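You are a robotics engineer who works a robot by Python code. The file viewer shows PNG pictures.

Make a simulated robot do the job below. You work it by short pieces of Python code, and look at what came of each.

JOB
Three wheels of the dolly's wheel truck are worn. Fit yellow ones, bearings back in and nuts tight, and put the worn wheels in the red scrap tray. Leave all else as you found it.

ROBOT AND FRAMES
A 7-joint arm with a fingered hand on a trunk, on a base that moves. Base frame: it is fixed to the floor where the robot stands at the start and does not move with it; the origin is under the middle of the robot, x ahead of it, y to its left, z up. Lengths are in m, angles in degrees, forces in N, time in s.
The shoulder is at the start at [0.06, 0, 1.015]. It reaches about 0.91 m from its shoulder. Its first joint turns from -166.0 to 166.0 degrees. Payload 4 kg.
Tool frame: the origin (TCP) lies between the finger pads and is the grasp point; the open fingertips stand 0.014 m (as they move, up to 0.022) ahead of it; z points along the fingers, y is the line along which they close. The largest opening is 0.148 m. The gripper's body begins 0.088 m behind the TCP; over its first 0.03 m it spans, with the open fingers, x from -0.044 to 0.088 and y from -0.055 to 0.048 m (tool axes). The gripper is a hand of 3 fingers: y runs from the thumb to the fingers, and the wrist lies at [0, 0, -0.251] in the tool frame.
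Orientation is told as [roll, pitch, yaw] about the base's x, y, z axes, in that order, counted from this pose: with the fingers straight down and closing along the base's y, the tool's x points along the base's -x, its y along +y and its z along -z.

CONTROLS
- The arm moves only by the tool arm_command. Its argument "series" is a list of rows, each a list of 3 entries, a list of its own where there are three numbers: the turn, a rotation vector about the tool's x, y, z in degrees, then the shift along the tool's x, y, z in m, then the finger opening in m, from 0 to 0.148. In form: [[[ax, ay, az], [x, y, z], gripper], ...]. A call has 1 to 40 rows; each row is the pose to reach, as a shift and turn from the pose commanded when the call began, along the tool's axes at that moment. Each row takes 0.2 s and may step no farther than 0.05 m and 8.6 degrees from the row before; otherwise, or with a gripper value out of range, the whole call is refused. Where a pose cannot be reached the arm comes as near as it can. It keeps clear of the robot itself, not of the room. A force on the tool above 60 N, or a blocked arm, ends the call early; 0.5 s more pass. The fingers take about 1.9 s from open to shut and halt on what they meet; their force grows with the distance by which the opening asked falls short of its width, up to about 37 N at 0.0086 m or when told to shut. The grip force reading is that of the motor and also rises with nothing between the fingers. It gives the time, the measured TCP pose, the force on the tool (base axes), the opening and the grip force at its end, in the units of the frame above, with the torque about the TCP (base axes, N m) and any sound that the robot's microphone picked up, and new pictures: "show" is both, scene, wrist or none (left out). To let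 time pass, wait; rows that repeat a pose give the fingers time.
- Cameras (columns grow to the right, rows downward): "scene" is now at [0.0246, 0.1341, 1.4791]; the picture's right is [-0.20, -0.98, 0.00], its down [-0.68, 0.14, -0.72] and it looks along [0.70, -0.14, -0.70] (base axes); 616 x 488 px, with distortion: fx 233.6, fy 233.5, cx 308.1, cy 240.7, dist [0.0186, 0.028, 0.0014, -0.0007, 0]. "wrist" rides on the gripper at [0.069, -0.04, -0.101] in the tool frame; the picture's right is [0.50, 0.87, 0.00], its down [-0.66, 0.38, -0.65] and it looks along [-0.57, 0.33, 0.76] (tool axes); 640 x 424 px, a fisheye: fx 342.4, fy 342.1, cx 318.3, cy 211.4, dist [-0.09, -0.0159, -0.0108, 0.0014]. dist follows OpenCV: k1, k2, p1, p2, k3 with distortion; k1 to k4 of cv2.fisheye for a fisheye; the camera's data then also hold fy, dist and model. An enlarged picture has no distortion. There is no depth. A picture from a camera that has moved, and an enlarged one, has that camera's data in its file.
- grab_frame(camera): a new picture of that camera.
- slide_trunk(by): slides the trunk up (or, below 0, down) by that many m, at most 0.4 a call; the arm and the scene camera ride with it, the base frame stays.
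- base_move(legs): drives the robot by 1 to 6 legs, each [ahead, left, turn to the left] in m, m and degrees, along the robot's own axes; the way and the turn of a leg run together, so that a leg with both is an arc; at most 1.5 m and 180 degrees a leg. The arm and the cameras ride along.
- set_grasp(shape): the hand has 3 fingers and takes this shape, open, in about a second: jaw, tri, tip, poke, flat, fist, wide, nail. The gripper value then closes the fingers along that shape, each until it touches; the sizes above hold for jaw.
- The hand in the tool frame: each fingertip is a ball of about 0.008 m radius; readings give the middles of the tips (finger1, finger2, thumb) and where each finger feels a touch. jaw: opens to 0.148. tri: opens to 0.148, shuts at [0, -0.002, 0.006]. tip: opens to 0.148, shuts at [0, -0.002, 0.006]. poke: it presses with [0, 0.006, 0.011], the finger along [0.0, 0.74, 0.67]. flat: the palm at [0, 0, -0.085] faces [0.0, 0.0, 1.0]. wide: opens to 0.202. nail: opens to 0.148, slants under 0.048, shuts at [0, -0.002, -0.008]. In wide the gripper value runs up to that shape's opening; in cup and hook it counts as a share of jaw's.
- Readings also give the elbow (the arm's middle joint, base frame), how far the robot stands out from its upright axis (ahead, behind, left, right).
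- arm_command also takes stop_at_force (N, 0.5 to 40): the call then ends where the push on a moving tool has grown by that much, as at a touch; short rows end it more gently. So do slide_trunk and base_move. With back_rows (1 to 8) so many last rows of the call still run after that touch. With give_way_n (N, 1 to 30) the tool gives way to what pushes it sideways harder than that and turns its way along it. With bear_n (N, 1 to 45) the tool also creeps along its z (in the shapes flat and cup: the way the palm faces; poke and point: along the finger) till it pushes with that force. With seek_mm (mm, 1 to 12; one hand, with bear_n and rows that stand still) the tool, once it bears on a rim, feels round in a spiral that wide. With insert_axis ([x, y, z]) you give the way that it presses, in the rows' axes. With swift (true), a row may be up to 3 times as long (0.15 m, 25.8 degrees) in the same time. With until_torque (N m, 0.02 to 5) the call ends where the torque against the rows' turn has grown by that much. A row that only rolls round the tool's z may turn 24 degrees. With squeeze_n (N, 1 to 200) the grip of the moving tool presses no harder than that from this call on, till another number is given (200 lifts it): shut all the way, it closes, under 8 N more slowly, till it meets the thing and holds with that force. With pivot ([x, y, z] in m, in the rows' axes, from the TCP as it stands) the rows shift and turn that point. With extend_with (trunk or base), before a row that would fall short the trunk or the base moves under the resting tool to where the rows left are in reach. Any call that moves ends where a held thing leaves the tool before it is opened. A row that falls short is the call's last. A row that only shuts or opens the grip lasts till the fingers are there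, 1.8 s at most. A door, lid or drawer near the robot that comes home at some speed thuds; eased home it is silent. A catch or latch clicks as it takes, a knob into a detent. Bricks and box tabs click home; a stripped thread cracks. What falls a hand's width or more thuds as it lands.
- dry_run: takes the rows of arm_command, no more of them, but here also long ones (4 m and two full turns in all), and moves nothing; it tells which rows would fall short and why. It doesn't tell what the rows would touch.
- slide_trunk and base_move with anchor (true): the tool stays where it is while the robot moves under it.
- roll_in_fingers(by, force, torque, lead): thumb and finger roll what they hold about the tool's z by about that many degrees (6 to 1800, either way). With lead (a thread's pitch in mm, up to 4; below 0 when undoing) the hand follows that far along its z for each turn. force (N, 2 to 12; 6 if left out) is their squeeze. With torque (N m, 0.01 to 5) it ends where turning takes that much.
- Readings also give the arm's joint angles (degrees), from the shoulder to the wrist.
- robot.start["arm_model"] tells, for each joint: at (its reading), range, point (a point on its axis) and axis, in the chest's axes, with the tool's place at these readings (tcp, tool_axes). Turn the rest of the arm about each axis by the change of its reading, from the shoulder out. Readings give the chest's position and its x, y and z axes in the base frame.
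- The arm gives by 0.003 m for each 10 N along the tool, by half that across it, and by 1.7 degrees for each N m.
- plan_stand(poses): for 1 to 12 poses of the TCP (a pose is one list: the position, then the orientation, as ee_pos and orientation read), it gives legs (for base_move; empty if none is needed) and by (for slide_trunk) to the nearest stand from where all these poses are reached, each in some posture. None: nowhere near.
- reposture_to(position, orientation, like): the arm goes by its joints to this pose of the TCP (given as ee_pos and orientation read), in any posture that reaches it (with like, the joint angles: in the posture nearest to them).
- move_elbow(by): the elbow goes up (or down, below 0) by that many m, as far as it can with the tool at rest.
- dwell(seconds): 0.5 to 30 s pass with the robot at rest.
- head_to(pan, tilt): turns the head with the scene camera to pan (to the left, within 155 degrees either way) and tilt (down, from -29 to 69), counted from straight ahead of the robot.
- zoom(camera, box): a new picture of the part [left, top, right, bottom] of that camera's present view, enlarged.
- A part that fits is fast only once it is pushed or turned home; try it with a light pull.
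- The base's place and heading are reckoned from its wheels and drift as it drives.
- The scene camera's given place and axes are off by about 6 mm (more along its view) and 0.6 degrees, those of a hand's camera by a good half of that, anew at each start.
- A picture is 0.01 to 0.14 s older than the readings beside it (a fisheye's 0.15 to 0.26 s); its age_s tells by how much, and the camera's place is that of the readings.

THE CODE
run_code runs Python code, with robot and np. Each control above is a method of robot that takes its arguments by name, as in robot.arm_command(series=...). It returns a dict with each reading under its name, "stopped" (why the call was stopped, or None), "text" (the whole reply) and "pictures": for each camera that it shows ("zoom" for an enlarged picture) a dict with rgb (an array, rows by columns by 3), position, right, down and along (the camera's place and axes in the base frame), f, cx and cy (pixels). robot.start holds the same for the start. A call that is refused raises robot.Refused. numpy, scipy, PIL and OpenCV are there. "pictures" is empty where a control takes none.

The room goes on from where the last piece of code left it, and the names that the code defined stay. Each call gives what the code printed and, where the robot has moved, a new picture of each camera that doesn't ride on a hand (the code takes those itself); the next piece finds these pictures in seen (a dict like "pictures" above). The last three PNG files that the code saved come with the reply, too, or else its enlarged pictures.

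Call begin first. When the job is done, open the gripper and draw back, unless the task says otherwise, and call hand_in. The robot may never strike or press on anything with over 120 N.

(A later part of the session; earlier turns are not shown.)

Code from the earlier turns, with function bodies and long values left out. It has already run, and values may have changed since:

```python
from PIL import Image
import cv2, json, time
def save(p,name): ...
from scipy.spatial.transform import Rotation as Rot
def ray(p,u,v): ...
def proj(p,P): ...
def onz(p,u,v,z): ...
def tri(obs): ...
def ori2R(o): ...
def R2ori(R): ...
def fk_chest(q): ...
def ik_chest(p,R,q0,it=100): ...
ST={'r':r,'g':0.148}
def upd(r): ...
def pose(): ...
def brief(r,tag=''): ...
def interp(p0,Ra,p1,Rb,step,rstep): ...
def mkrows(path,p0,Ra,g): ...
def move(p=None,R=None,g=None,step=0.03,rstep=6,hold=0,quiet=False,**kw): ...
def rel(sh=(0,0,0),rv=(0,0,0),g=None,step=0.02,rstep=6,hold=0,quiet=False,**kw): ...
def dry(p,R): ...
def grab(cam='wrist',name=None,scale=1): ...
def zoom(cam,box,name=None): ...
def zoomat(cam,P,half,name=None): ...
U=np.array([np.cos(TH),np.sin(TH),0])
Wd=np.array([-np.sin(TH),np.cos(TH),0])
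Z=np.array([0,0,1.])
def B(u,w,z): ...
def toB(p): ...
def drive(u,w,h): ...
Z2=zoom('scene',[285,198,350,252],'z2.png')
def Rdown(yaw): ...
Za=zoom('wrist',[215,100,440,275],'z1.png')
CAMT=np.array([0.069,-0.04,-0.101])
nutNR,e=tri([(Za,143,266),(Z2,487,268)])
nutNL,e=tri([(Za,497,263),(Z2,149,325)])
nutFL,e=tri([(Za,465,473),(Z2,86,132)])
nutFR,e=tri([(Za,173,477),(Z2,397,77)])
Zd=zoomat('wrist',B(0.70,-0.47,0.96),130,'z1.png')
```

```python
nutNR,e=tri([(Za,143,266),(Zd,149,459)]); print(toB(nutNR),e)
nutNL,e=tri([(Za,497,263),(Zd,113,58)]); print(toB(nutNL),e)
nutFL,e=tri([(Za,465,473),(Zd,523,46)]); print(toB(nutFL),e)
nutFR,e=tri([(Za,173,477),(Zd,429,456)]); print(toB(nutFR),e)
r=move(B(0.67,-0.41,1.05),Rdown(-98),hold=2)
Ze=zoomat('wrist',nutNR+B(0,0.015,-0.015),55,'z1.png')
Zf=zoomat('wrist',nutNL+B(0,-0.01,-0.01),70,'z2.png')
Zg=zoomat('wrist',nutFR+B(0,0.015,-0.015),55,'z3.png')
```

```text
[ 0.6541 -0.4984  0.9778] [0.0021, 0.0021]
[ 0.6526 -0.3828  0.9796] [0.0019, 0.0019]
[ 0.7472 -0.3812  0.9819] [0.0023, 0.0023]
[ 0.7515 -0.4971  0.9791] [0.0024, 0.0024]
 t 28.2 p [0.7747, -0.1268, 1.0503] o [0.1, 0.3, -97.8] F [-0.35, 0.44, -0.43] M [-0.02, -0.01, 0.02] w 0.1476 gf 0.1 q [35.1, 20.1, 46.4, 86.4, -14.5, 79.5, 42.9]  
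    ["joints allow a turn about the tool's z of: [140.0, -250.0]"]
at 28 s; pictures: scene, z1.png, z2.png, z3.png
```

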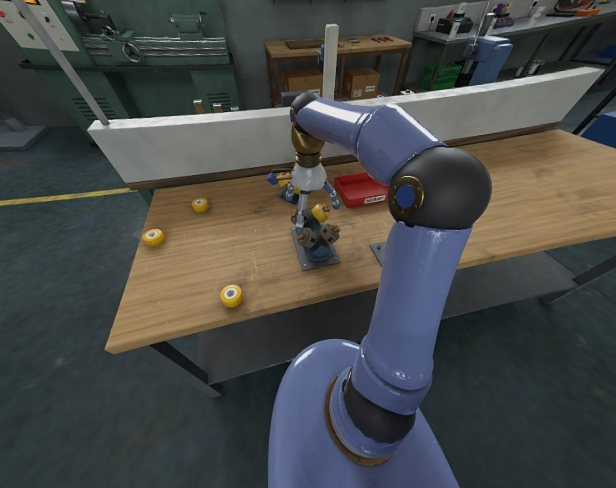

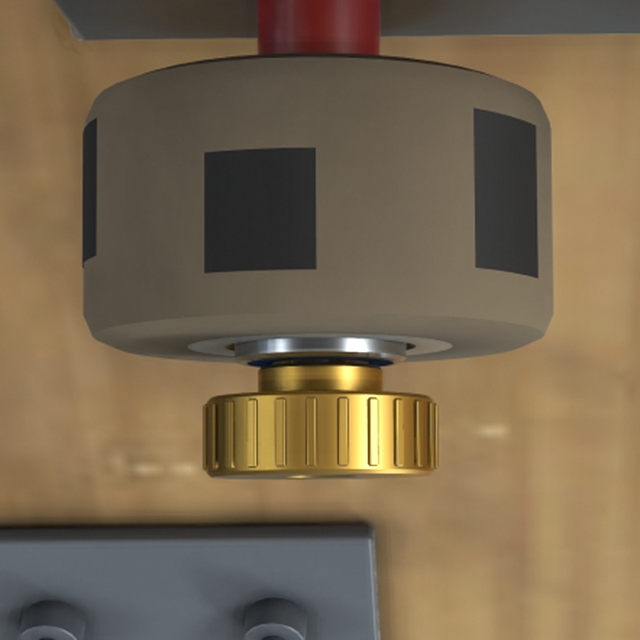

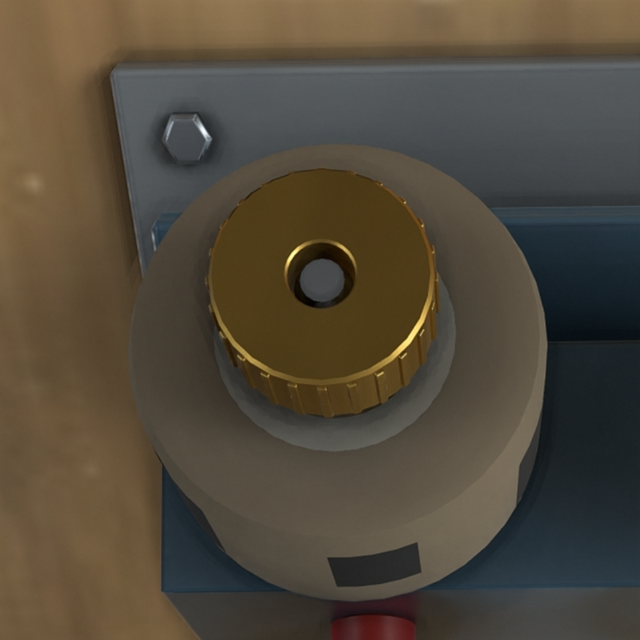

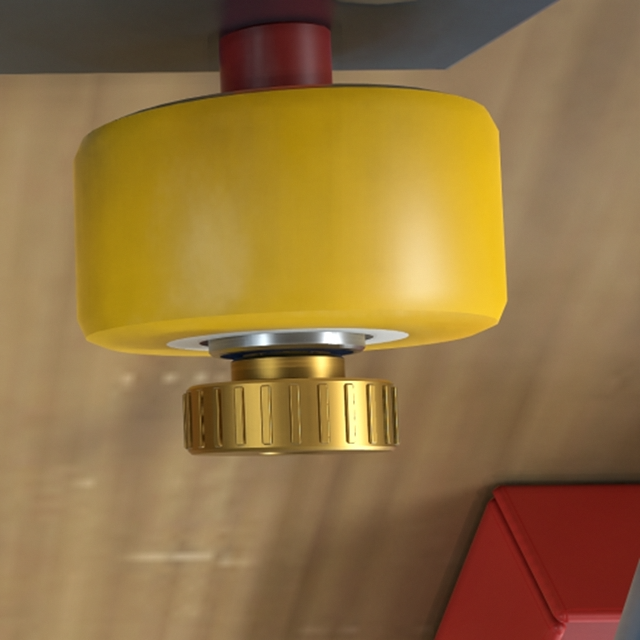

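```python
print(Ze['f'],np.linalg.norm(nutNR-Ze['position']),(nutNR-Ze['position'])@Ze['along'])
r=move(B(0.62,-0.43,1.15),Rdown(-98))
r=move(B(0.55,-0.55,1.17),Rdown(0))
A=upd(robot.head_to(pan=70,tilt=50))['pictures']['scene']
im=A['rgb'].copy()
for u,w in [(0.12,-0.2),(0.12,0.1),(0.12,0.55),(0.42,0.55),(0.74,0.55),(0.74,0.46)]:
    c=np.array([B(u+0.31*np.cos(a),w+0.31*np.sin(a),0) for a in np.linspace(0,2*np.pi,40)])
    cv2.polylines(im,[proj(A,c).astype(np.int32)],True,(255,0,0),1)
Image.fromarray(im).resize((924,732)).save('a.png')
```

```text
1946.3 0.2417683491804455 0.24070382024381873
 t 29.4 p [0.7364, -0.1652, 1.1485] o [0.0, -0.2, -97.8] F [0.0, -0.1, -0.9] M [-0.03, -0.01, -0.04] w 0.1476 gf 0.0 q [41.1, 9.7, 45.6, 79.5, -7.0, 93.8, 34.5]  
    ["joints allow a turn about the tool's z of: [140.0, -240.0]"]
 t 33.3 p [0.7171, -0.3036, 1.1712] o [0.0, 0.0, 0.0] F [0.6, 0.2, 0.6] M [-0.01, 0.05, -0.02] w 0.1476 gf 0.0 q [58.8, 0.1, 36.0, 83.7, -0.1, 96.1, -89.6]  
    ["joints allow a turn about the tool's z of: [260.0, -80.0]"]
at 35 s; pictures: scene, a.png
```

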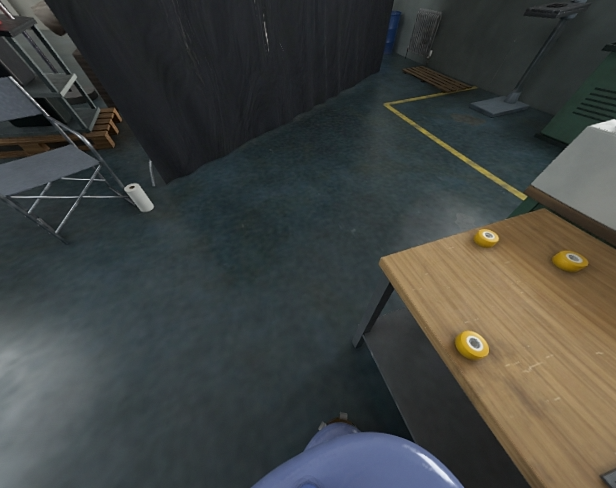

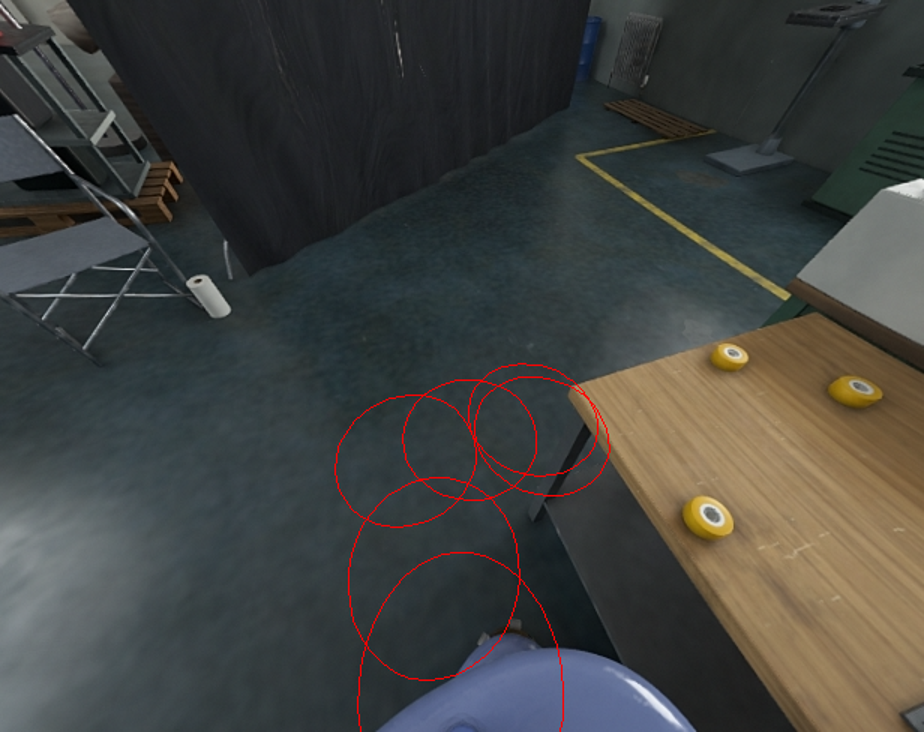

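```python
def hd(): return ST['r']['robot x, y, heading'][2]
r=drive(0.06,-0.42,hd())
r=drive(0.06,0.62,hd())
r=upd(robot.base_move(legs=[[0,0,float(22.1-90-hd())]])); print(r['robot x, y, heading'],r['stopped'])
r=drive(0.70,0.62,hd())
r=upd(robot.head_to(pan=-5,tilt=55)); brief(r)
S2=r['pictures']['scene']
```

```text
[0.2157, -0.3657, 23.2] [ 0.0623 -0.42    0.    ] None
[-0.1858, 0.5988, 24.2] [0.0531 0.6247 0.    ] None
[-0.1885, 0.6049, -72.2] None
[0.3941, 0.8238, -72.4] [0.6751 0.615  0.    ] None
 t 54.3 p [0.3795, 0.4149, 1.1718] o [-0.1, 0.3, -95.8] F [0.2, 0.7, 0.2] M [0.04, -0.01, 0.02] w 0.1476 gf 0.0 q [58.7, 0.4, 36.1, 83.6, -0.2, 96.4, -89.3]
at 54 s; pictures: scene
```

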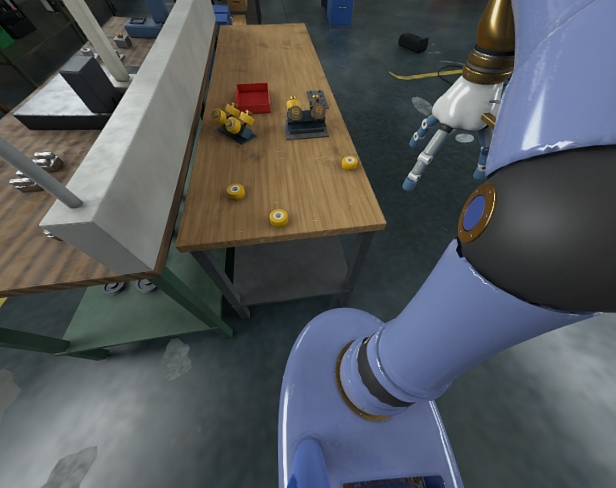

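```python
for n,(u,v,z) in dict(cFL=(386,224,.85),cBL=(176,247,.85),far=(304,24,.85),green=(160,272,.85),w1=(349,160,.88),w2=(235,189,.88),w3=(278,214,.88),truckL1=(286,139,.855),truckL2=(328,136,.855)).items(): print(n,toB(onz(S2,u,v,z)))
```

```text
cFL [0.4757 0.1426 0.85  ]
cBL [1.1561 0.1217 0.85  ]
far [ 0.409  -2.0331  0.85  ]
green [1.1872 0.2043 0.85  ]
w1 [ 0.5219 -0.175   0.88  ]
w2 [ 0.9708 -0.0801  0.88  ]
w3 [0.8299 0.0645 0.88  ]
truckL1 [ 0.7517 -0.4037  0.855 ]
truckL2 [ 0.558  -0.3956  0.855 ]
at 54 s; pictures: none, as the robot has not moved
```

```python
r=drive(0.72,0.46,hd())
S3=grab('scene')
print(r['chest position'])
YL=hd()-30   # camera looks away from the robot
r=move(B(0.83,0.07,1.10),Rdown(YL))
r=move(B(0.83,0.08,0.97),Rdown(YL),hold=2)
W3=grab('wrist','w.png',1.5)
Zw=zoomat('wrist',B(0.83,0.065,0.87),80,'z1.png')
```

```text
[0.4936, 0.6993, -72.4] [0.7204 0.4622 0.    ] None
[0.4914, 0.7003, 1.0159]
 t 58.6 p [0.743, 0.3791, 1.0991] o [0.0, 0.1, -102.3] F [-0.1, -0.2, 0.1] M [0.05, -0.01, -0.01] w 0.1476 gf 0.1 q [44.6, -3.6, 65.3, 98.3, 3.3, 83.4, -39.8]  
    ["joints allow a turn about the tool's z of: [260.0, -130.0]"]
 t 60.1 p [0.7406, 0.3869, 0.9683] o [0.0, -0.2, -102.2] F [0.51, 0.16, -0.79] M [0.02, 0.0, 0.01] w 0.1476 gf 0.0 q [39.9, 3.4, 66.1, 118.7, -3.7, 59.7, -32.1]  
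    ["joints allow a turn about the tool's z of: [200.0, -200.0]"]
at 60 s; pictures: scene, w.png, z1.png
```

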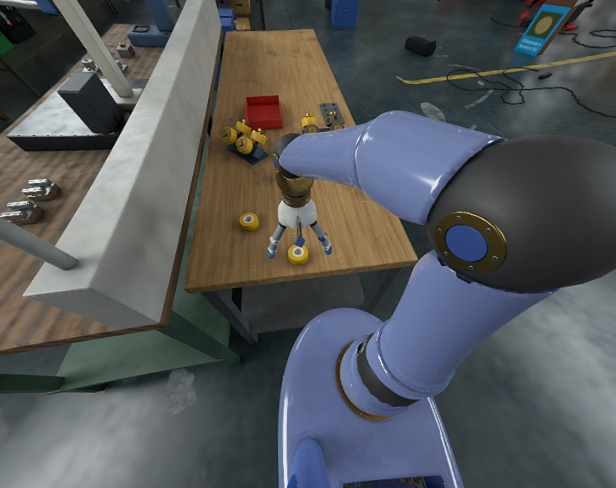

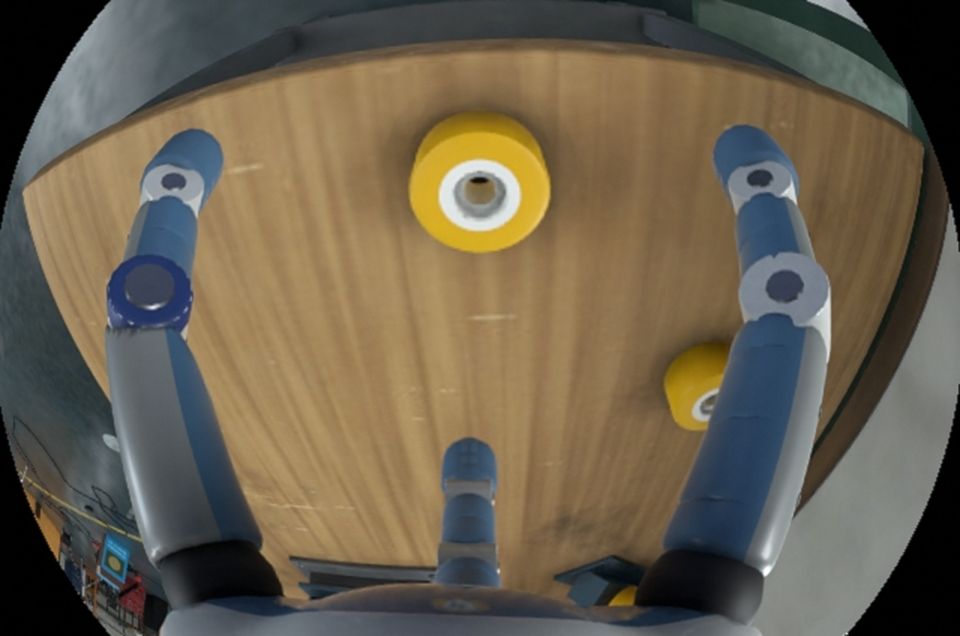

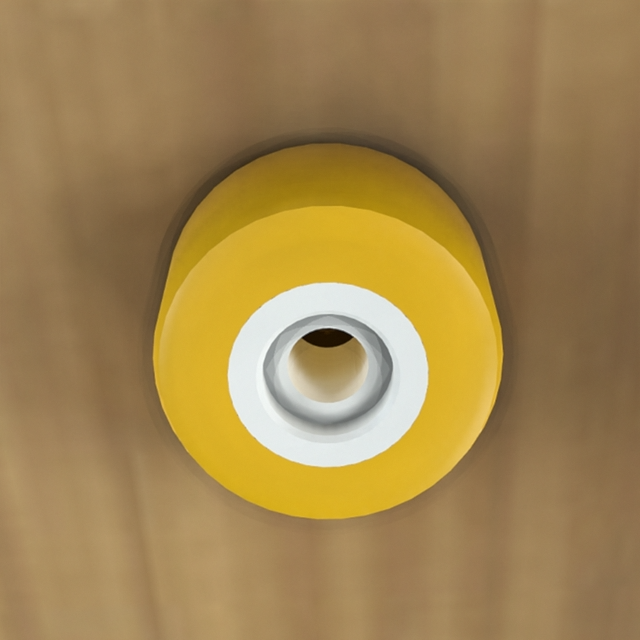

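```python
def ringpts(p,P):
    im=p['rgb'].astype(np.float32); u,v=proj(p,P)[0]
    ratio=im[...,2]/(im[...,0]+1)
    m=((ratio>0.62)&(im[...,0]>60)).astype(np.uint8)
    yel=((ratio<0.4)&(im[...,0]>90)).astype(np.uint8)
    # holes in the yellow blob
    cs,h=cv2.findContours(yel,cv2.RETR_CCOMP,cv2.CHAIN_APPROX_NONE)
    best=None
    for c,hh in zip(cs,h[0]):
        if hh[3]>=0 and cv2.contourArea(c)>1500:
            if best is None or cv2.contourArea(c)>cv2.contourArea(best): best=c
    return None if best is None else best[:,0,:].astype(float)
c=ringpts(Zw,B(0.83,0.065,0.88)); print(cv2.fitEllipse(c.astype(np.float32)))
pts=np.array([onz(Zw,u,v,0.882) for u,v in c[::5]]); C3=pts.mean(0); print(toB(C3),np.linalg.norm(pts-C3,axis=1).mean())
CAL=[]
def tilt(yaw,tx,ty): return Rot.from_rotvec(np.radians(tx)*U+np.radians(ty)*Wd).as_matrix()@Rdown(yaw)
def calview(R,d,off=(0,0,0)):
    r=move(C3-R[:,2]*d+np.array(off),R,hold=3,quiet=True)
    z=zoomat('wrist',C3,70); c=ringpts(z,C3)
    print(r['ee_pos'],r['orientation'],r['joint angles'],None if c is None else len(c))
    if c is not None: CAL.append((z,c))
for yaw,d in [(YL,0.05),(YL+60,0.05),(YL+120,0.05),(YL+120,0.16),(YL,0.16),(YL-70,0.05),(YL-130,0.05),(YL-180,0.05),(YL-180,0.16),(YL-90,0.16)]:
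    calview(Rdown(yaw),d)
```

```text
((327.5947265625, 374.2574157714844), (187.06814575195312, 203.06092834472656), 88.46121978759766)
[0.8313 0.0643 0.882 ] 0.016985451915686983
[0.7436, 0.3731, 0.9346] [0.1, -0.1, -102.8] [35.8, 13.7, 65.7, 119.6, -15.3, 55.5, -21.6] 785
[0.7476, 0.3692, 0.9334] [0.1, -0.1, -42.4] [43.0, 24.1, 79.1, 118.8, -27.7, 59.4, -70.0] 782
[0.7462, 0.3731, 0.9299] [0.1, 0.0, 17.7] [46.0, 38.0, 90.4, 119.7, -41.8, 67.3, -116.5] 1296
[0.7446, 0.3707, 1.0421] [0.1, 0.0, 17.7] [52.1, 34.2, 102.9, 106.4, -33.4, 83.5, -122.4] 511
[0.7468, 0.3734, 1.0422] [-0.1, 0.0, -102.4] [57.5, 2.8, 83.3, 106.4, -3.0, 73.3, -33.3] 516
[0.7455, 0.374, 0.931] [0.1, 0.0, -172.5] [31.0, 12.7, 60.3, 119.6, -13.4, 54.8, 46.7] 794
[0.7475, 0.3718, 0.9327] [-0.1, -0.1, 127.6] [22.1, 10.4, 49.6, 119.0, -9.5, 54.7, 102.5] 777
[0.7447, 0.3732, 0.9335] [-0.3, -0.2, 77.5] [14.8, 8.8, 40.8, 119.5, -6.8, 53.9, 149.8] 772
[0.745, 0.3709, 1.0402] [0.0, 0.2, 77.7] [15.9, 0.9, 39.6, 106.2, -0.8, 73.1, 144.0] 510
[0.7476, 0.3727, 1.0432] [0.1, -0.1, 167.6] [14.6, 0.8, 38.7, 106.0, -0.7, 73.3, 54.4] 518
at 87 s; pictures: scene, 098_zoom.png, 101_zoom.png, 104_zoom.png
```

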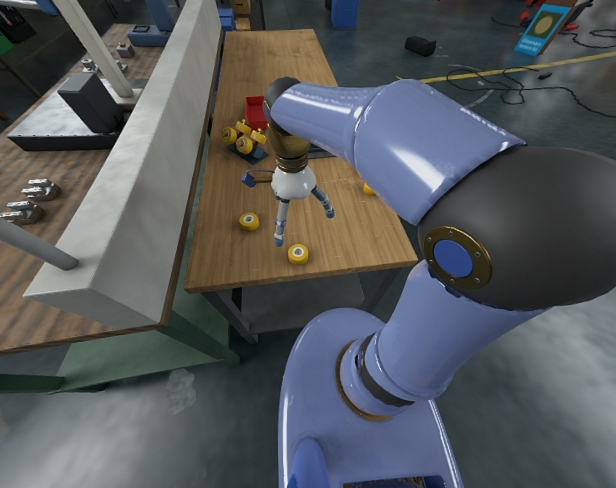

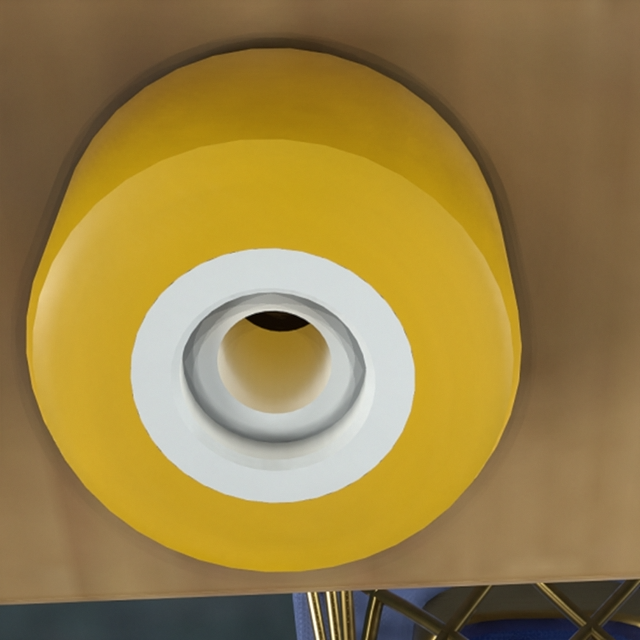

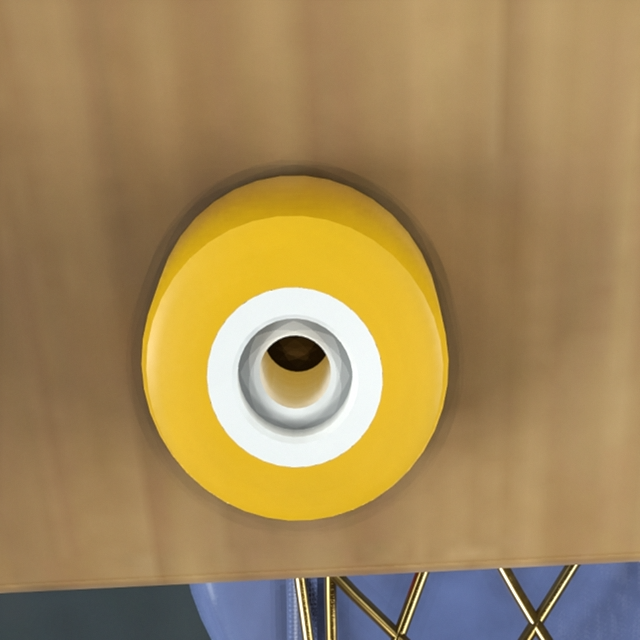

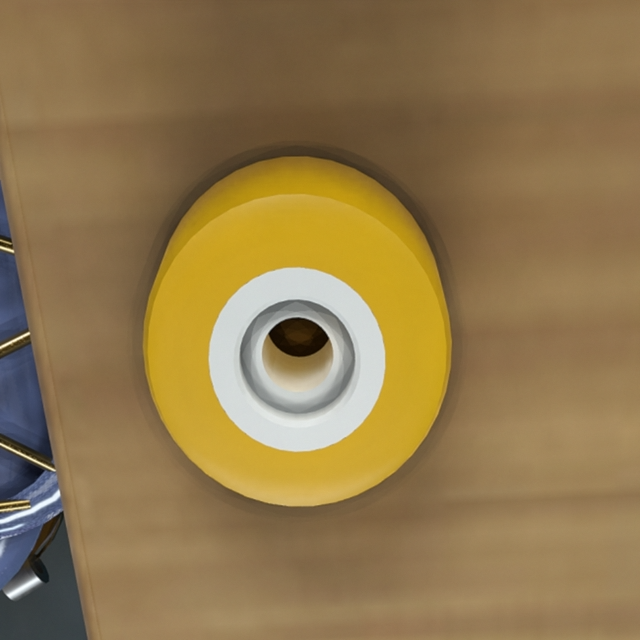

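```python
from scipy.optimize import least_squares
for R,d in [(tilt(YL,0,30),0.08),(tilt(YL,0,-30),0.08),(tilt(YL-90,0,-30),0.08),(tilt(YL-90,-25,0),0.08),(tilt(YL,-25,0),0.08),(tilt(YL,20,0),0.08)]:
    calview(R,d)
r=move(C3+Z*0.1,Rdown(YL),quiet=True)
def camfix(p,x):
    # x: 3 shift (camera axes), 3 rotvec (camera axes)
    Rc=np.array([p['right'],p['down'],p['along']]).T
    uu,_,vv=np.linalg.svd(Rc); Rc=uu@vv
    q=dict(p); q['position']=np.array(p['position'])+Rc@x[:3]; Rn=Rc@Rot.from_rotvec(x[3:6]).as_matrix()
    q['right'],q['down'],q['along']=Rn.T
    return q
def rays(p,uv):
    c=np.c_[(uv[:,0]-p['cx'])/p['f'],(uv[:,1]-p['cy'])/p['f'],np.ones(len(uv))]
    d=c@np.array([p['right'],p['down'],p['along']]); return np.array(p['position']),d/np.linalg.norm(d,axis=1)[:,None]
for z,c in CAL:
    Rt=ori2R(z['st']['orientation']); pt=np.array(z['st']['ee_pos'])
    print(Rt.T@(z['position']-pt),Rt.T@z['along'],Rt.T@z['right'],z['f'],z['cx'],z['cy'])
```

```text
[0.7829, 0.3869, 0.9505] [-25.7, -16.6, -98.2] [-2.5, 30.5, 55.1, 103.3, -41.5, 88.8, 11.2] 650
[0.7075, 0.3597, 0.9509] [25.4, 16.3, -98.8] [75.7, 29.4, 86.8, 124.3, 0.6, 50.6, -50.3] 656
[0.7105, 0.3558, 0.9502] [-18.5, 24.5, 163.2] [61.6, 13.0, 63.8, 123.4, 23.0, 54.8, 18.0] 718
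[0.7349, 0.4052, 0.9568] [21.0, 13.7, 170.4] [21.0, -22.5, 45.9, 141.5, 13.8, 31.6, 45.5] 677
[0.7318, 0.4023, 0.9539] [15.0, -20.4, -105.2] [-3.5, -16.1, 26.4, 141.9, -7.0, 30.1, -24.2] 619
[0.7562, 0.348, 0.9557] [-11.5, 16.4, -104.0] [-3.2, 23.8, 20.4, 95.3, -1.6, 81.2, -36.1] 724
[ 0.0685 -0.0398 -0.1002] [-0.5661  0.3269  0.7568] [ 0.4996  0.8664 -0.0007] 1447.0 297.2 669.6
[ 0.0691 -0.0404 -0.0997] [-0.566   0.3261  0.7572] [0.5    0.866  0.0009] 1439.7 288.0 684.8
[ 0.071  -0.0401 -0.1001] [-0.5669  0.3264  0.7564] [0.5006 0.8657 0.0016] 1454.3 330.6 647.3
[ 0.0703 -0.0403 -0.0992] [-0.5669  0.3259  0.7566] [0.4998 0.8662 0.0013] 1332.5 321.3 917.0
[ 0.0673 -0.0413 -0.1019] [-0.5669  0.3279  0.7558] [ 0.5002  0.8659 -0.0005] 1319.1 311.6 936.8
[ 0.0679 -0.039  -0.102 ] [-0.5667  0.3272  0.7562] [0.5009 0.8655 0.0009] 1444.1 306.9 676.0
[ 0.0685 -0.0383 -0.1018] [-0.5676  0.3272  0.7555] [0.5006 0.8657 0.0012] 1444.1 326.3 675.6
[ 0.0696 -0.0398 -0.1001] [-0.5648  0.3276  0.7575] [ 0.4994  0.8665 -0.0023] 1444.1 330.8 675.6
[ 0.071  -0.0409 -0.1024] [-0.5672  0.3268  0.7559] [ 0.4989  0.8667 -0.0005] 1332.5 330.8 917.6
[ 0.0685 -0.0384 -0.1   ] [-0.5659  0.3278  0.7565] [ 0.499   0.8666 -0.002 ] 1322.7 330.8 935.6
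[ 0.0694 -0.0392 -0.101 ] [-0.5649  0.3255  0.7582] [ 0.4991  0.8665 -0.0001] 1407.2 321.1 770.3
[ 0.0664 -0.0398 -0.1007] [-0.5659  0.3278  0.7564] [ 0.4986  0.8667 -0.0026] 1407.2 302.2 771.2
[ 0.0694 -0.0408 -0.1012] [-0.5673  0.3272  0.7558] [0.5007 0.8657 0.001 ] 1411.3 330.9 757.8
[ 0.0668 -0.0382 -0.0998] [-0.5662  0.3242  0.758 ] [0.4984 0.8669 0.0015] 1405.8 316.4 776.8
[ 0.0686 -0.0387 -0.1002] [-0.5656  0.3277  0.7569] [ 0.5011  0.8653 -0.0001] 1404.4 311.7 776.6
[ 0.0684 -0.0412 -0.1017] [-0.566   0.3263  0.7569] [0.4996 0.8662 0.0002] 1409.9 311.6 763.9
at 108 s; pictures: scene, 117_zoom.png, 120_zoom.png, 123_zoom.png
```

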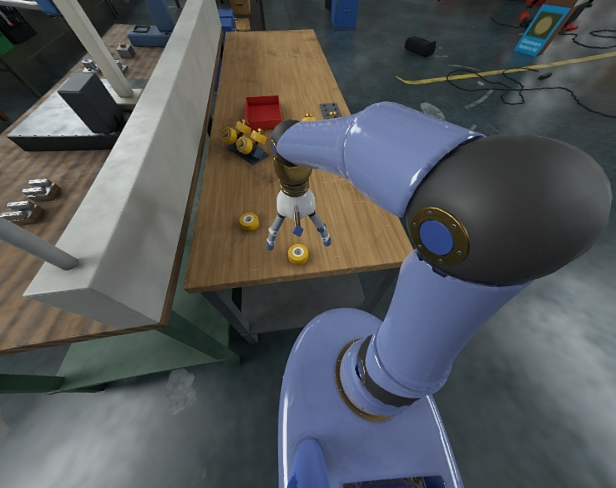

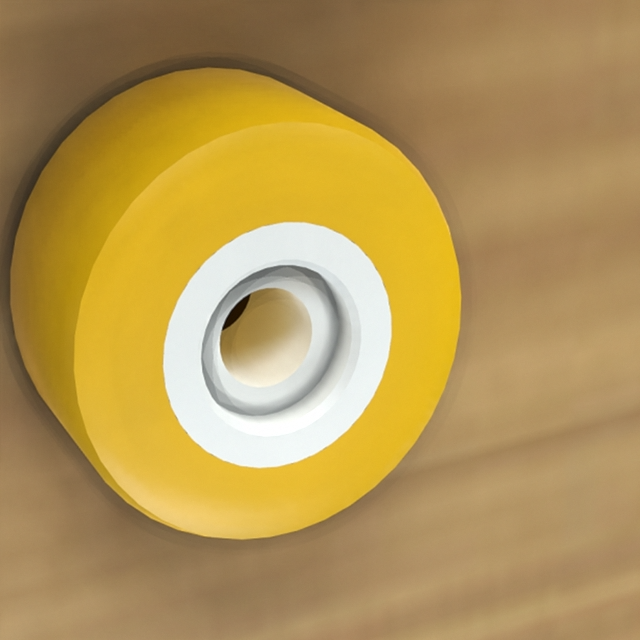

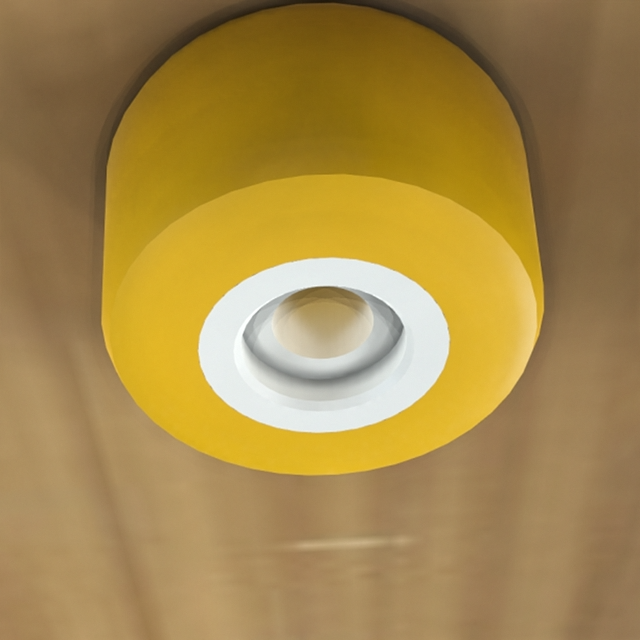

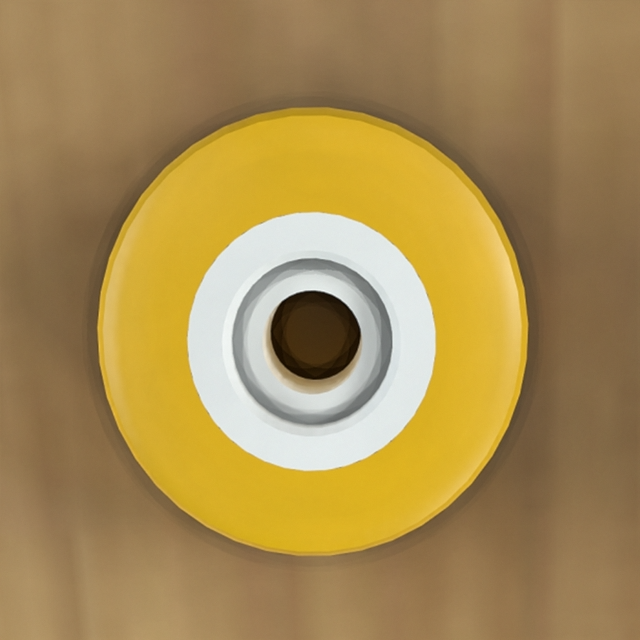

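```python
def resid(x,views):
    out=[]
    for z,c in views:
        q=camfix(z,x); o,d=rays(q,c[::6]); P=o+d*((x[8]-o[2])/d[:,2])[:,None]
        out.append(np.linalg.norm(P[:,:2]-x[6:8],axis=1)-x[9])
    return out
views=[v for v in CAL if len(v[1])<1000]
x0=np.r_[np.zeros(6),C3,0.017]
s=least_squares(lambda x:np.r_[np.concatenate(resid(x,views))*1000,x[:3]/0.004*0.3,x[3:6]/0.006*0.3],x0,loss='soft_l1',f_scale=0.5)
print(s.x[:3]*1000,np.degrees(s.x[3:6]),s.x[6:])
print([round(float(np.sqrt((e**2).mean())*1000),2) for e in resid(s.x,views)])
for z,c in views:
    q=camfix(z,s.x); o,d=rays(q,c); P=o+d*((s.x[8]-o[2])/d[:,2])[:,None]
    f=least_squares(lambda y:np.linalg.norm(P[:,:2]-y[:2],axis=1)-y[2],[*s.x[6:8],.017]).x
    print((f[:2]-s.x[6:8])*1000,f[2]*1000)
```

```text
[ 3.691  -1.39    1.9983] [ 0.676  -0.2004  0.0116] [0.7472 0.3751 0.882  0.0166]
[1.04, 0.55, 0.84, 1.25, 0.55, 0.12, 0.51, 0.35, 0.48, 0.81, 0.4, 0.99, 0.13, 1.23, 0.15]
[0.5716 1.3492] 16.45024501024032
[-0.509  -0.5546] 16.43635735133395
[-1.0464 -0.4071] 16.823356846392446
[-0.7118 -1.5688] 16.86224975559399
[-0.7059 -0.2328] 16.500700752774463
[-0.0055  0.1019] 16.5189301677671
[0.1439 0.6734] 16.504815105189483
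[ 0.3632 -0.077 ] 16.813203241884555
[-0.3871 -0.4875] 16.780463063585124
[1.003  0.4871] 16.529900847342024
[-0.2923 -0.4943] 16.573507997479368
[1.2329 0.6828] 16.592990345313545
[ 0.0987 -0.1495] 16.62199949756181
[1.8284 0.3179] 16.57789875092197
[-0.1939  0.009 ] 16.57326605189842
at 108 s; pictures: none, as the robot has not moved
```

```python
for k in range(3):
    r=upd(robot.dwell(seconds=0.5)); w=grab(); Rt=ori2R(r['orientation']); print(r['ee_pos'],r['orientation'],w['position'],Rt.T@(w['position']-r['ee_pos']))
CM={'p':pose()[0],'R':pose()[1]}
def omove(p,R,hold=3,step=0.03,rstep=6):
    path=interp(CM['p'],CM['R'],np.array(p),R,step,rstep); path+=[path[-1]]*hold
    while path:
        ch=path[:40]; path=path[40:]
        r=upd(robot.arm_command(series=mkrows(ch,CM['p'],CM['R'],ST['g']))); CM['p'],CM['R']=ch[-1]
        assert not r['stopped'],r['stopped']
    return r
CAL2=[]
for R,d in [(Rdown(YL),0.05),(Rdown(YL+60),0.05),(Rdown(YL+110),0.06),(Rdown(YL+110),0.16),(Rdown(YL),0.16),(Rdown(YL),0.035),(Rdown(YL-70),0.035),(Rdown(YL-130),0.035),(Rdown(YL-180),0.04),(Rdown(YL-180),0.16),(Rdown(YL-90),0.16),(tilt(YL-90,0,-30),0.08),(tilt(YL-90,-20,0),0.08),(tilt(YL,-20,0),0.08),(tilt(YL,0,-30),0.08),(tilt(YL,20,0),0.08),(tilt(YL,0,30),0.08),(Rdown(YL),0.05)]:
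    r=omove(C3-R[:,2]*d,R)
    z=robot.zoom(camera='wrist',box=[int(v) for v in np.r_[proj(grab(),C3)[0]-[75,50],proj(grab(),C3)[0]+[75,50]].clip(0,640)])['pictures']['zoom']; z['st']=r; z['cmd']=(CM['p'].copy(),CM['R'].copy())
    c=ringpts(z,C3); CAL2.append((z,c))
    print((np.array(r['ee_pos'])-CM['p'])*1000,Rot.from_matrix(ori2R(r['orientation'])@R.T).as_rotvec(degrees=True),(z['position']-CM['p']-R@CAMT)*1000,len(c))
save(z,'z1.png')
```

```text
[0.7472, 0.3721, 0.9823] [-0.1, 0.0, -102.5] [0.7218 0.4467 1.0838] [ 0.0673 -0.0411 -0.1014]
[0.7472, 0.372, 0.9822] [-0.1, 0.0, -102.5] [0.7218 0.4466 1.0837] [ 0.0673 -0.0411 -0.1014]
[0.7472, 0.372, 0.9822] [-0.1, 0.0, -102.5] [0.7218 0.4466 1.0838] [ 0.0673 -0.0411 -0.1015]
[-0.4637 -1.9443 -1.4   ] [ 0.0216  0.0976 -0.1   ] [-2.5136 -1.9241 -0.7   ] 745
[-0.8637 -0.5443  0.9   ] [-0.0067  0.1413  0.2001] [ 0.2618 -1.0329  1.2   ] 718
Traceback (most recent call last):
  File "code23", line 17, in <module>
    print((np.array(r['ee_pos'])-CM['p'])*1000,Rot.from_matrix(ori2R(r['orientation'])@R.T).as_rotvec(degrees=True),(z['position']-CM['p']-R@CAMT)*1000,len(c))
                                                                                                                                                        ~~~^^^
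TypeError: object of type 'NoneType' has no len()
at 116 s; pictures: scene, 135_zoom.png, 139_zoom.png, 143_zoom.png
```

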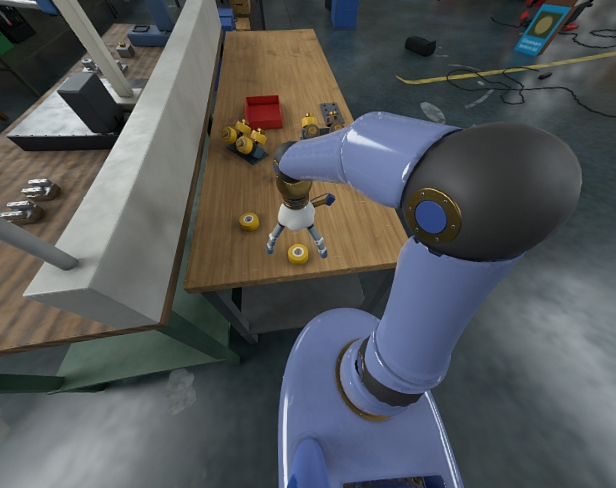

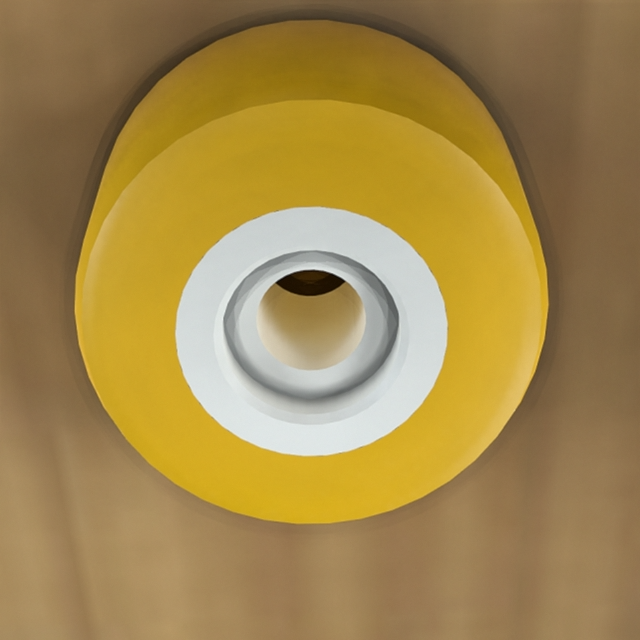

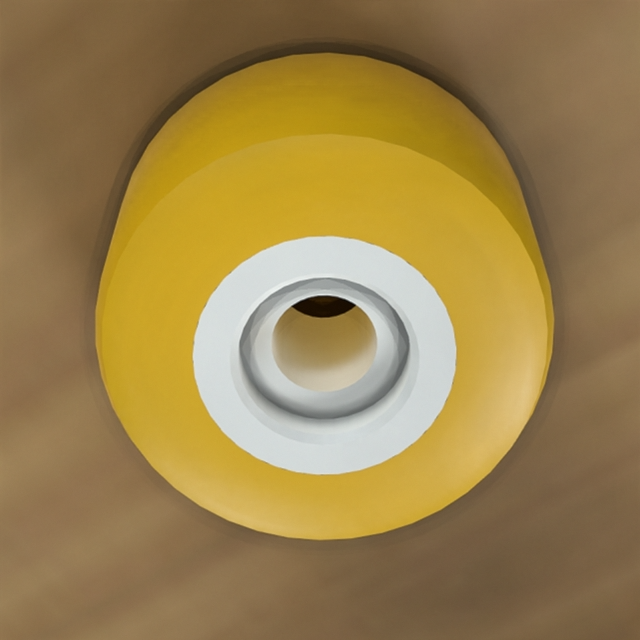

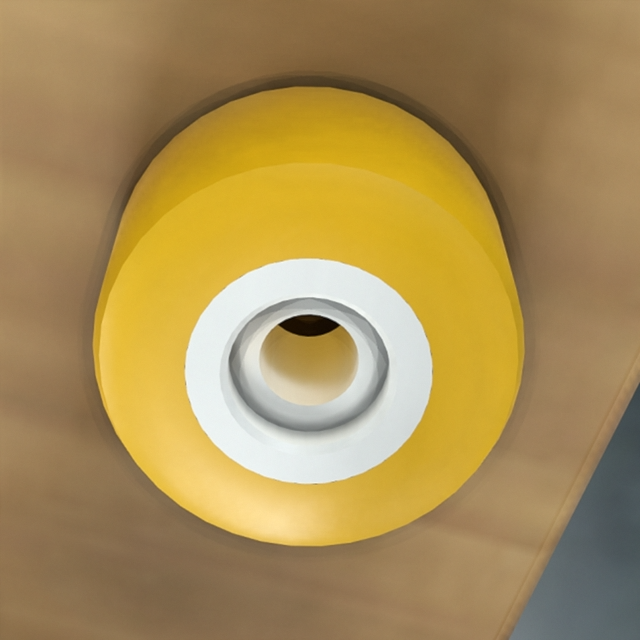

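```python
def ringpts(p,P=None):
    im=p['rgb'].astype(np.float32)
    ratio=im[...,2]/(im[...,0]+1)
    m=((ratio>0.72)&(im[...,0]>80)).astype(np.uint8)
    cs,h=cv2.findContours(m,cv2.RETR_EXTERNAL,cv2.CHAIN_APPROX_NONE)
    best=None;bs=1e9
    for c in cs:
        a=cv2.contourArea(c)
        if a<1500: continue
        e=cv2.fitEllipse(c); q=abs(a/(np.pi*e[1][0]*e[1][1]/4)-1)
        if q>0.03: continue
        sc=np.hypot(e[0][0]-320,e[0][1]-320)
        if sc<bs: bs=sc;best=c
    return None if best is None else best[:,0,:].astype(float)
CAL2=[(z,ringpts(z)) for z,c in CAL2]
for R,d in [(Rdown(YL+110),0.16),(Rdown(YL),0.16),(Rdown(YL),0.035),(Rdown(YL-70),0.035),(Rdown(YL-130),0.035),(Rdown(YL-180),0.04),(Rdown(YL-180),0.16),(Rdown(YL-90),0.16),(tilt(YL-90,0,-30),0.08),(tilt(YL-90,-20,0),0.08),(tilt(YL,-20,0),0.08),(tilt(YL,0,-30),0.08),(tilt(YL,20,0),0.08),(tilt(YL,0,30),0.08),(Rdown(YL),0.05)]:
    r=omove(C3-R[:,2]*d,R)
    z=zoomat('wrist',C3,75); z['cmd']=(CM['p'].copy(),CM['R'].copy())
    c=ringpts(z,C3); CAL2.append((z,c))
    print((np.array(r['ee_pos'])-CM['p'])*1000,Rot.from_matrix(ori2R(r['orientation'])@R.T).as_rotvec(degrees=True),(z['position']-CM['p']-R@CAMT)*1000,c is not None)
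save(z,'z1.png')
# nominal camera axes in the tool frame
Ms=[]
for z,c in CAL+CAL2:
    Ms.append(ori2R(z['st']['orientation']).T@np.array([z['right'],z['down'],z['along']]).T)
uu,_,vv=np.linalg.svd(np.mean(Ms,0)); CAMR=uu@vv; print(CAMR)
print(np.mean([ori2R(z['st']['orientation']).T@(z['position']-z['st']['ee_pos']) for z,c in CAL+CAL2],0))
def atcmd(z):
    p,R=z['cmd']; q=dict(z); q['position']=p+R@CAMT; q['right'],q['down'],q['along']=(R@CAMR).T; return q
for name,views in [('given',[v for v in CAL2 if v[1] is not None]),('cmd',[(atcmd(z),c) for z,c in CAL2 if c is not None])]:
    s=least_squares(lambda x:np.r_[np.concatenate(resid(x,views))*1000,x[:3]/0.004*0.3,x[3:6]/0.006*0.3],x0,loss='soft_l1',f_scale=0.5)
    print(name,s.x[:3]*1000,np.degrees(s.x[3:6]),s.x[6:])
    print([round(float(np.sqrt((e**2).mean())*1000),2) for e in resid(s.x,views)])
```

```text
[-2.1637  0.5557  1.1   ] [-0.1252  0.1852 -0.1998] [-2.9601  0.63    0.5   ] True
[-2.2637 -0.2443  0.6   ] [0.0856 0.3907 0.1   ] [-2.0136 -1.7241  0.6   ] True
[-0.4637  1.4557 -0.5   ] [0.0852 0.3908 0.2   ] [-0.4136 -0.4241  0.3   ] True
[-1.3637 -0.1443  1.4   ] [ 0.1124 -0.0858  0.1001] [-1.9674 -1.7186  1.1   ] True
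[-1.9637 -1.1443  1.    ] [0.1945 0.4027 0.1007] [-1.4553 -1.4821 -0.1   ] True
[-1.6637 -0.4443  1.3   ] [-0.1315  0.3357  0.1995] [-2.6139 -0.7645  1.5   ] True
[ 0.9363 -3.1443 -2.7   ] [-0.1315  0.3357  0.1995] [ 0.0861 -3.3645 -0.7   ] True
[-0.3637 -1.0443  1.3   ] [-0.2498  0.26   -0.0995] [-0.7435 -2.5944  0.9   ] True
[-0.4026 -0.9953  1.618 ] [ 0.1749  0.2971 -0.2269] [ 0.7783 -2.7379  0.6889] True
[-1.3696 -0.7956  0.6246] [-0.0865  0.0874  0.4358] [-1.2144 -1.3936  0.6235] True
[-1.1696  0.0044  0.2246] [0.1042 0.121  0.0395] [-2.2274 -1.8381  1.0134] True
[ 0.1974 -0.5953  1.518 ] [-0.1866 -0.2185 -0.1105] [-1.1034 -0.8675 -0.3091] True
[-0.3578 -0.893   1.9246] [-0.011   0.2514  0.152 ] [-0.4083 -2.7234  0.9179] True
[ 0.2751 -1.8932  0.118 ] [-0.0256  0.1537 -0.0826] [ 0.1949 -2.864  -0.0921] True
[0.4363 0.3557 2.2   ] [-0.4336 -0.1094  0.0007] [-1.8136 -0.0241  0.9   ] True
[[ 0.4998 -0.6555 -0.5661]
 [ 0.8661  0.3783  0.3266]
 [ 0.     -0.6536  0.7568]]
[ 0.0687 -0.0398 -0.1009]
given [-1.4355 -0.3789  1.7809] [ 0.8841  2.0866 -2.6155] [0.7468 0.3753 0.8816 0.0163]
[0.34, 0.36, 0.49, 0.37, 0.68, 0.32, 0.32, 0.21, 0.92, 0.24, 0.7, 0.51, 0.82, 0.39, 0.18, 0.48, 0.58, 0.79]
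cmd [-0.4469  1.8377 10.5853] [ 2.281   1.8468 -2.2036] [0.7485 0.3765 0.8807 0.0156]
[1.05, 0.65, 0.34, 1.1, 1.21, 1.35, 0.55, 0.27, 0.5, 1.53, 1.09, 0.67, 0.19, 0.85, 0.36, 0.53, 1.37, 0.58]
at 152 s; pictures: scene, z1.png
```

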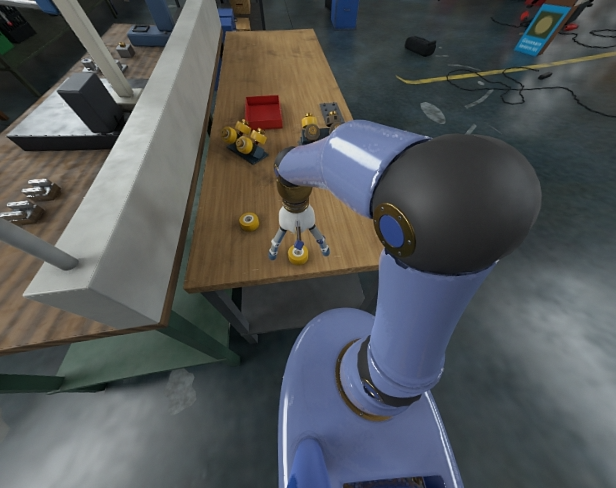

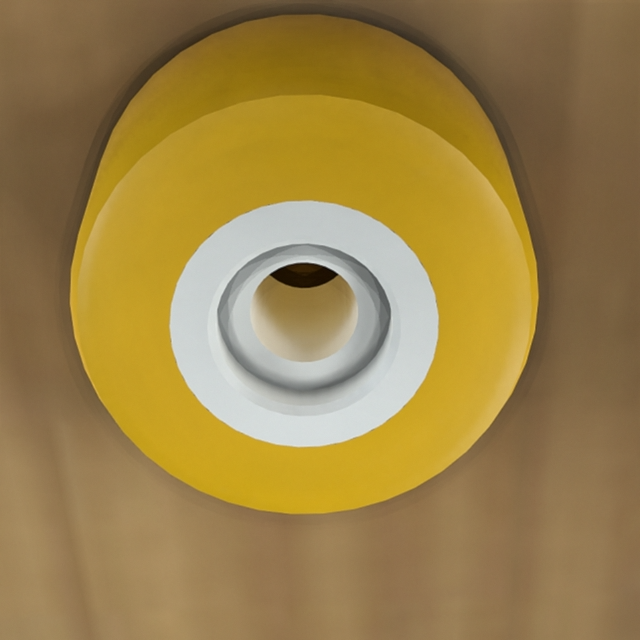

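```python
CAMT=np.array([0.0689,-0.0398,-0.101])
def withpose(z,wc,we,wm=0):
    Rc=np.array([z['right'],z['down'],z['along']]).T
    uu,_,vv=np.linalg.svd(Rc); Rc=uu@vv
    Re=ori2R(z['st']['orientation']); pe=np.array(z['st']['ee_pos'])
    Rs=[Rc@CAMR.T,Re]; ps=[np.array(z['position'])-Rc@CAMR.T@CAMT,pe]; w=[wc,we]
    if wm: Rs.append(z['cmd'][1]);ps.append(z['cmd'][0]);w.append(wm)
    w=np.array(w)/sum(w)
    R=Rot.from_matrix(Rs).mean(weights=w+1e-9).as_matrix(); p=(np.array(ps)*w[:,None]).sum(0)
    q=dict(z); q['position']=p+R@CAMT; q['right'],q['down'],q['along']=(R@CAMR).T; q['tp']=p;q['tR']=R
    return q
def circ3(q,c,n,rad,C0):
    # centre of a circle with known normal and radius from its outline
    o,d=rays(q,c)
    def f(C):
        P=o+d*(((C-o)@n)/(d@n))[:,None]; return (np.linalg.norm(P-C,axis=1)-rad)*1000
    s=least_squares(f,C0,loss='soft_l1',f_scale=0.1); return s.x,float(np.sqrt(np.mean(s.fun**2)))
ALLV=[(z,ringpts(z)) for z,c in CAL+CAL2]; ALLV=[(z,c[::4]) for z,c in ALLV if c is not None]; print(len(ALLV))
def fitmount(views):
    # per view: centre in camera axes for unit radius
    Vs=[]
    for q,c in views:
        C,e=circ3(q,c,Z,0.0165,C3); Rc=np.array([q['right'],q['down'],q['along']]).T
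        Vs.append((q,Rc.T@(C-q['position'])))
    def f(x):
        o=[]
        for q,v in Vs:
            qq=camfix(q,x); Rc=np.array([qq['right'],qq['down'],qq['along']]).T
            o.append((qq['position']+Rc@v*x[9]-x[6:9])/0.0007)
        return np.r_[np.concatenate(o),x[:3]/0.003,x[3:6]/0.005]
    s=least_squares(f,np.r_[np.zeros(6),C3,1.0])
    cov=np.linalg.inv(s.jac.T@s.jac)
    print(s.x[:3]*1000,np.degrees(s.x[3:6]),s.x[6:9],s.x[9]*16.5,'rms',np.sqrt((s.fun[:-6].reshape(-1,3)**2).mean(0))*0.7,'sd',np.sqrt(np.diag(cov))[:3]*1000)
    return s.x
for w in [(1,0),(0,1),(1,1),(2,1)]:
    print(w,end=' '); x=fitmount([(withpose(z,*w),c) for z,c in ALLV])
V2=[(z,c) for z,c in ALLV if 'cmd' in z]
for w in [(1,1,0),(0,0,1),(1,1,1),(1,1,0.5)]:
    print(w,end=' '); x=fitmount([(withpose(z,*w),c) for z,c in V2])
```

```text
34
(1, 0) [ 2.959  -0.8449 -3.1462] [ 0.3537  0.0096 -0.0359] [0.7472 0.3751 0.8818] 16.780356264884023 rms [0.6122 0.6213 0.5601] sd [0.6065 0.5675 0.6452]
(0, 1) [ 3.082  -1.0317 -2.6923] [ 0.3758 -0.0189 -0.0412] [0.7479 0.376  0.8817] 16.755790030024272 rms [0.5948 0.6335 0.8507] sd [0.606  0.5674 0.6452]
(1, 1) [ 3.0209 -0.938  -2.9194] [ 0.3648 -0.0047 -0.0386] [0.7475 0.3756 0.8817] 16.768122811834193 rms [0.4276 0.5265 0.5373] sd [0.6063 0.5675 0.6452]
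(2, 1) [ 3.0004 -0.9069 -2.9951] [ 0.3612  0.     -0.0377] [0.7474 0.3754 0.8818] 16.772211676228885 rms [0.4544 0.5363 0.4959] sd [0.6064 0.5675 0.6452]
(1, 1, 0) [ 2.7024 -1.1057 -2.8367] [ 0.3118  0.0532 -0.0035] [0.7474 0.3756 0.8816] 16.76642881069118 rms [0.324  0.467  0.4659] sd [0.6916 0.7275 0.8656]
(0, 0, 1) [ 3.2847 -0.0207 -3.2231] [ 0.6696  0.0118 -0.0425] [0.7489 0.3769 0.8807] 16.835407741186387 rms [0.8658 0.8331 0.9695] sd [0.6932 0.7288 0.8663]
(1, 1, 1) [ 2.898  -0.745  -2.9631] [ 0.4317  0.0389 -0.0166] [0.7479 0.376  0.8813] 16.789439723863126 rms [0.3717 0.4524 0.5327] sd [0.6921 0.7279 0.8658]
(1, 1, 0.5) [ 2.8199 -0.8894 -2.9122] [ 0.3839  0.0445 -0.0114] [0.7477 0.3759 0.8814] 16.780237814749647 rms [0.3212 0.4352 0.486 ] sd [0.6919 0.7277 0.8657]
at 152 s; pictures: none, as the robot has not moved
```

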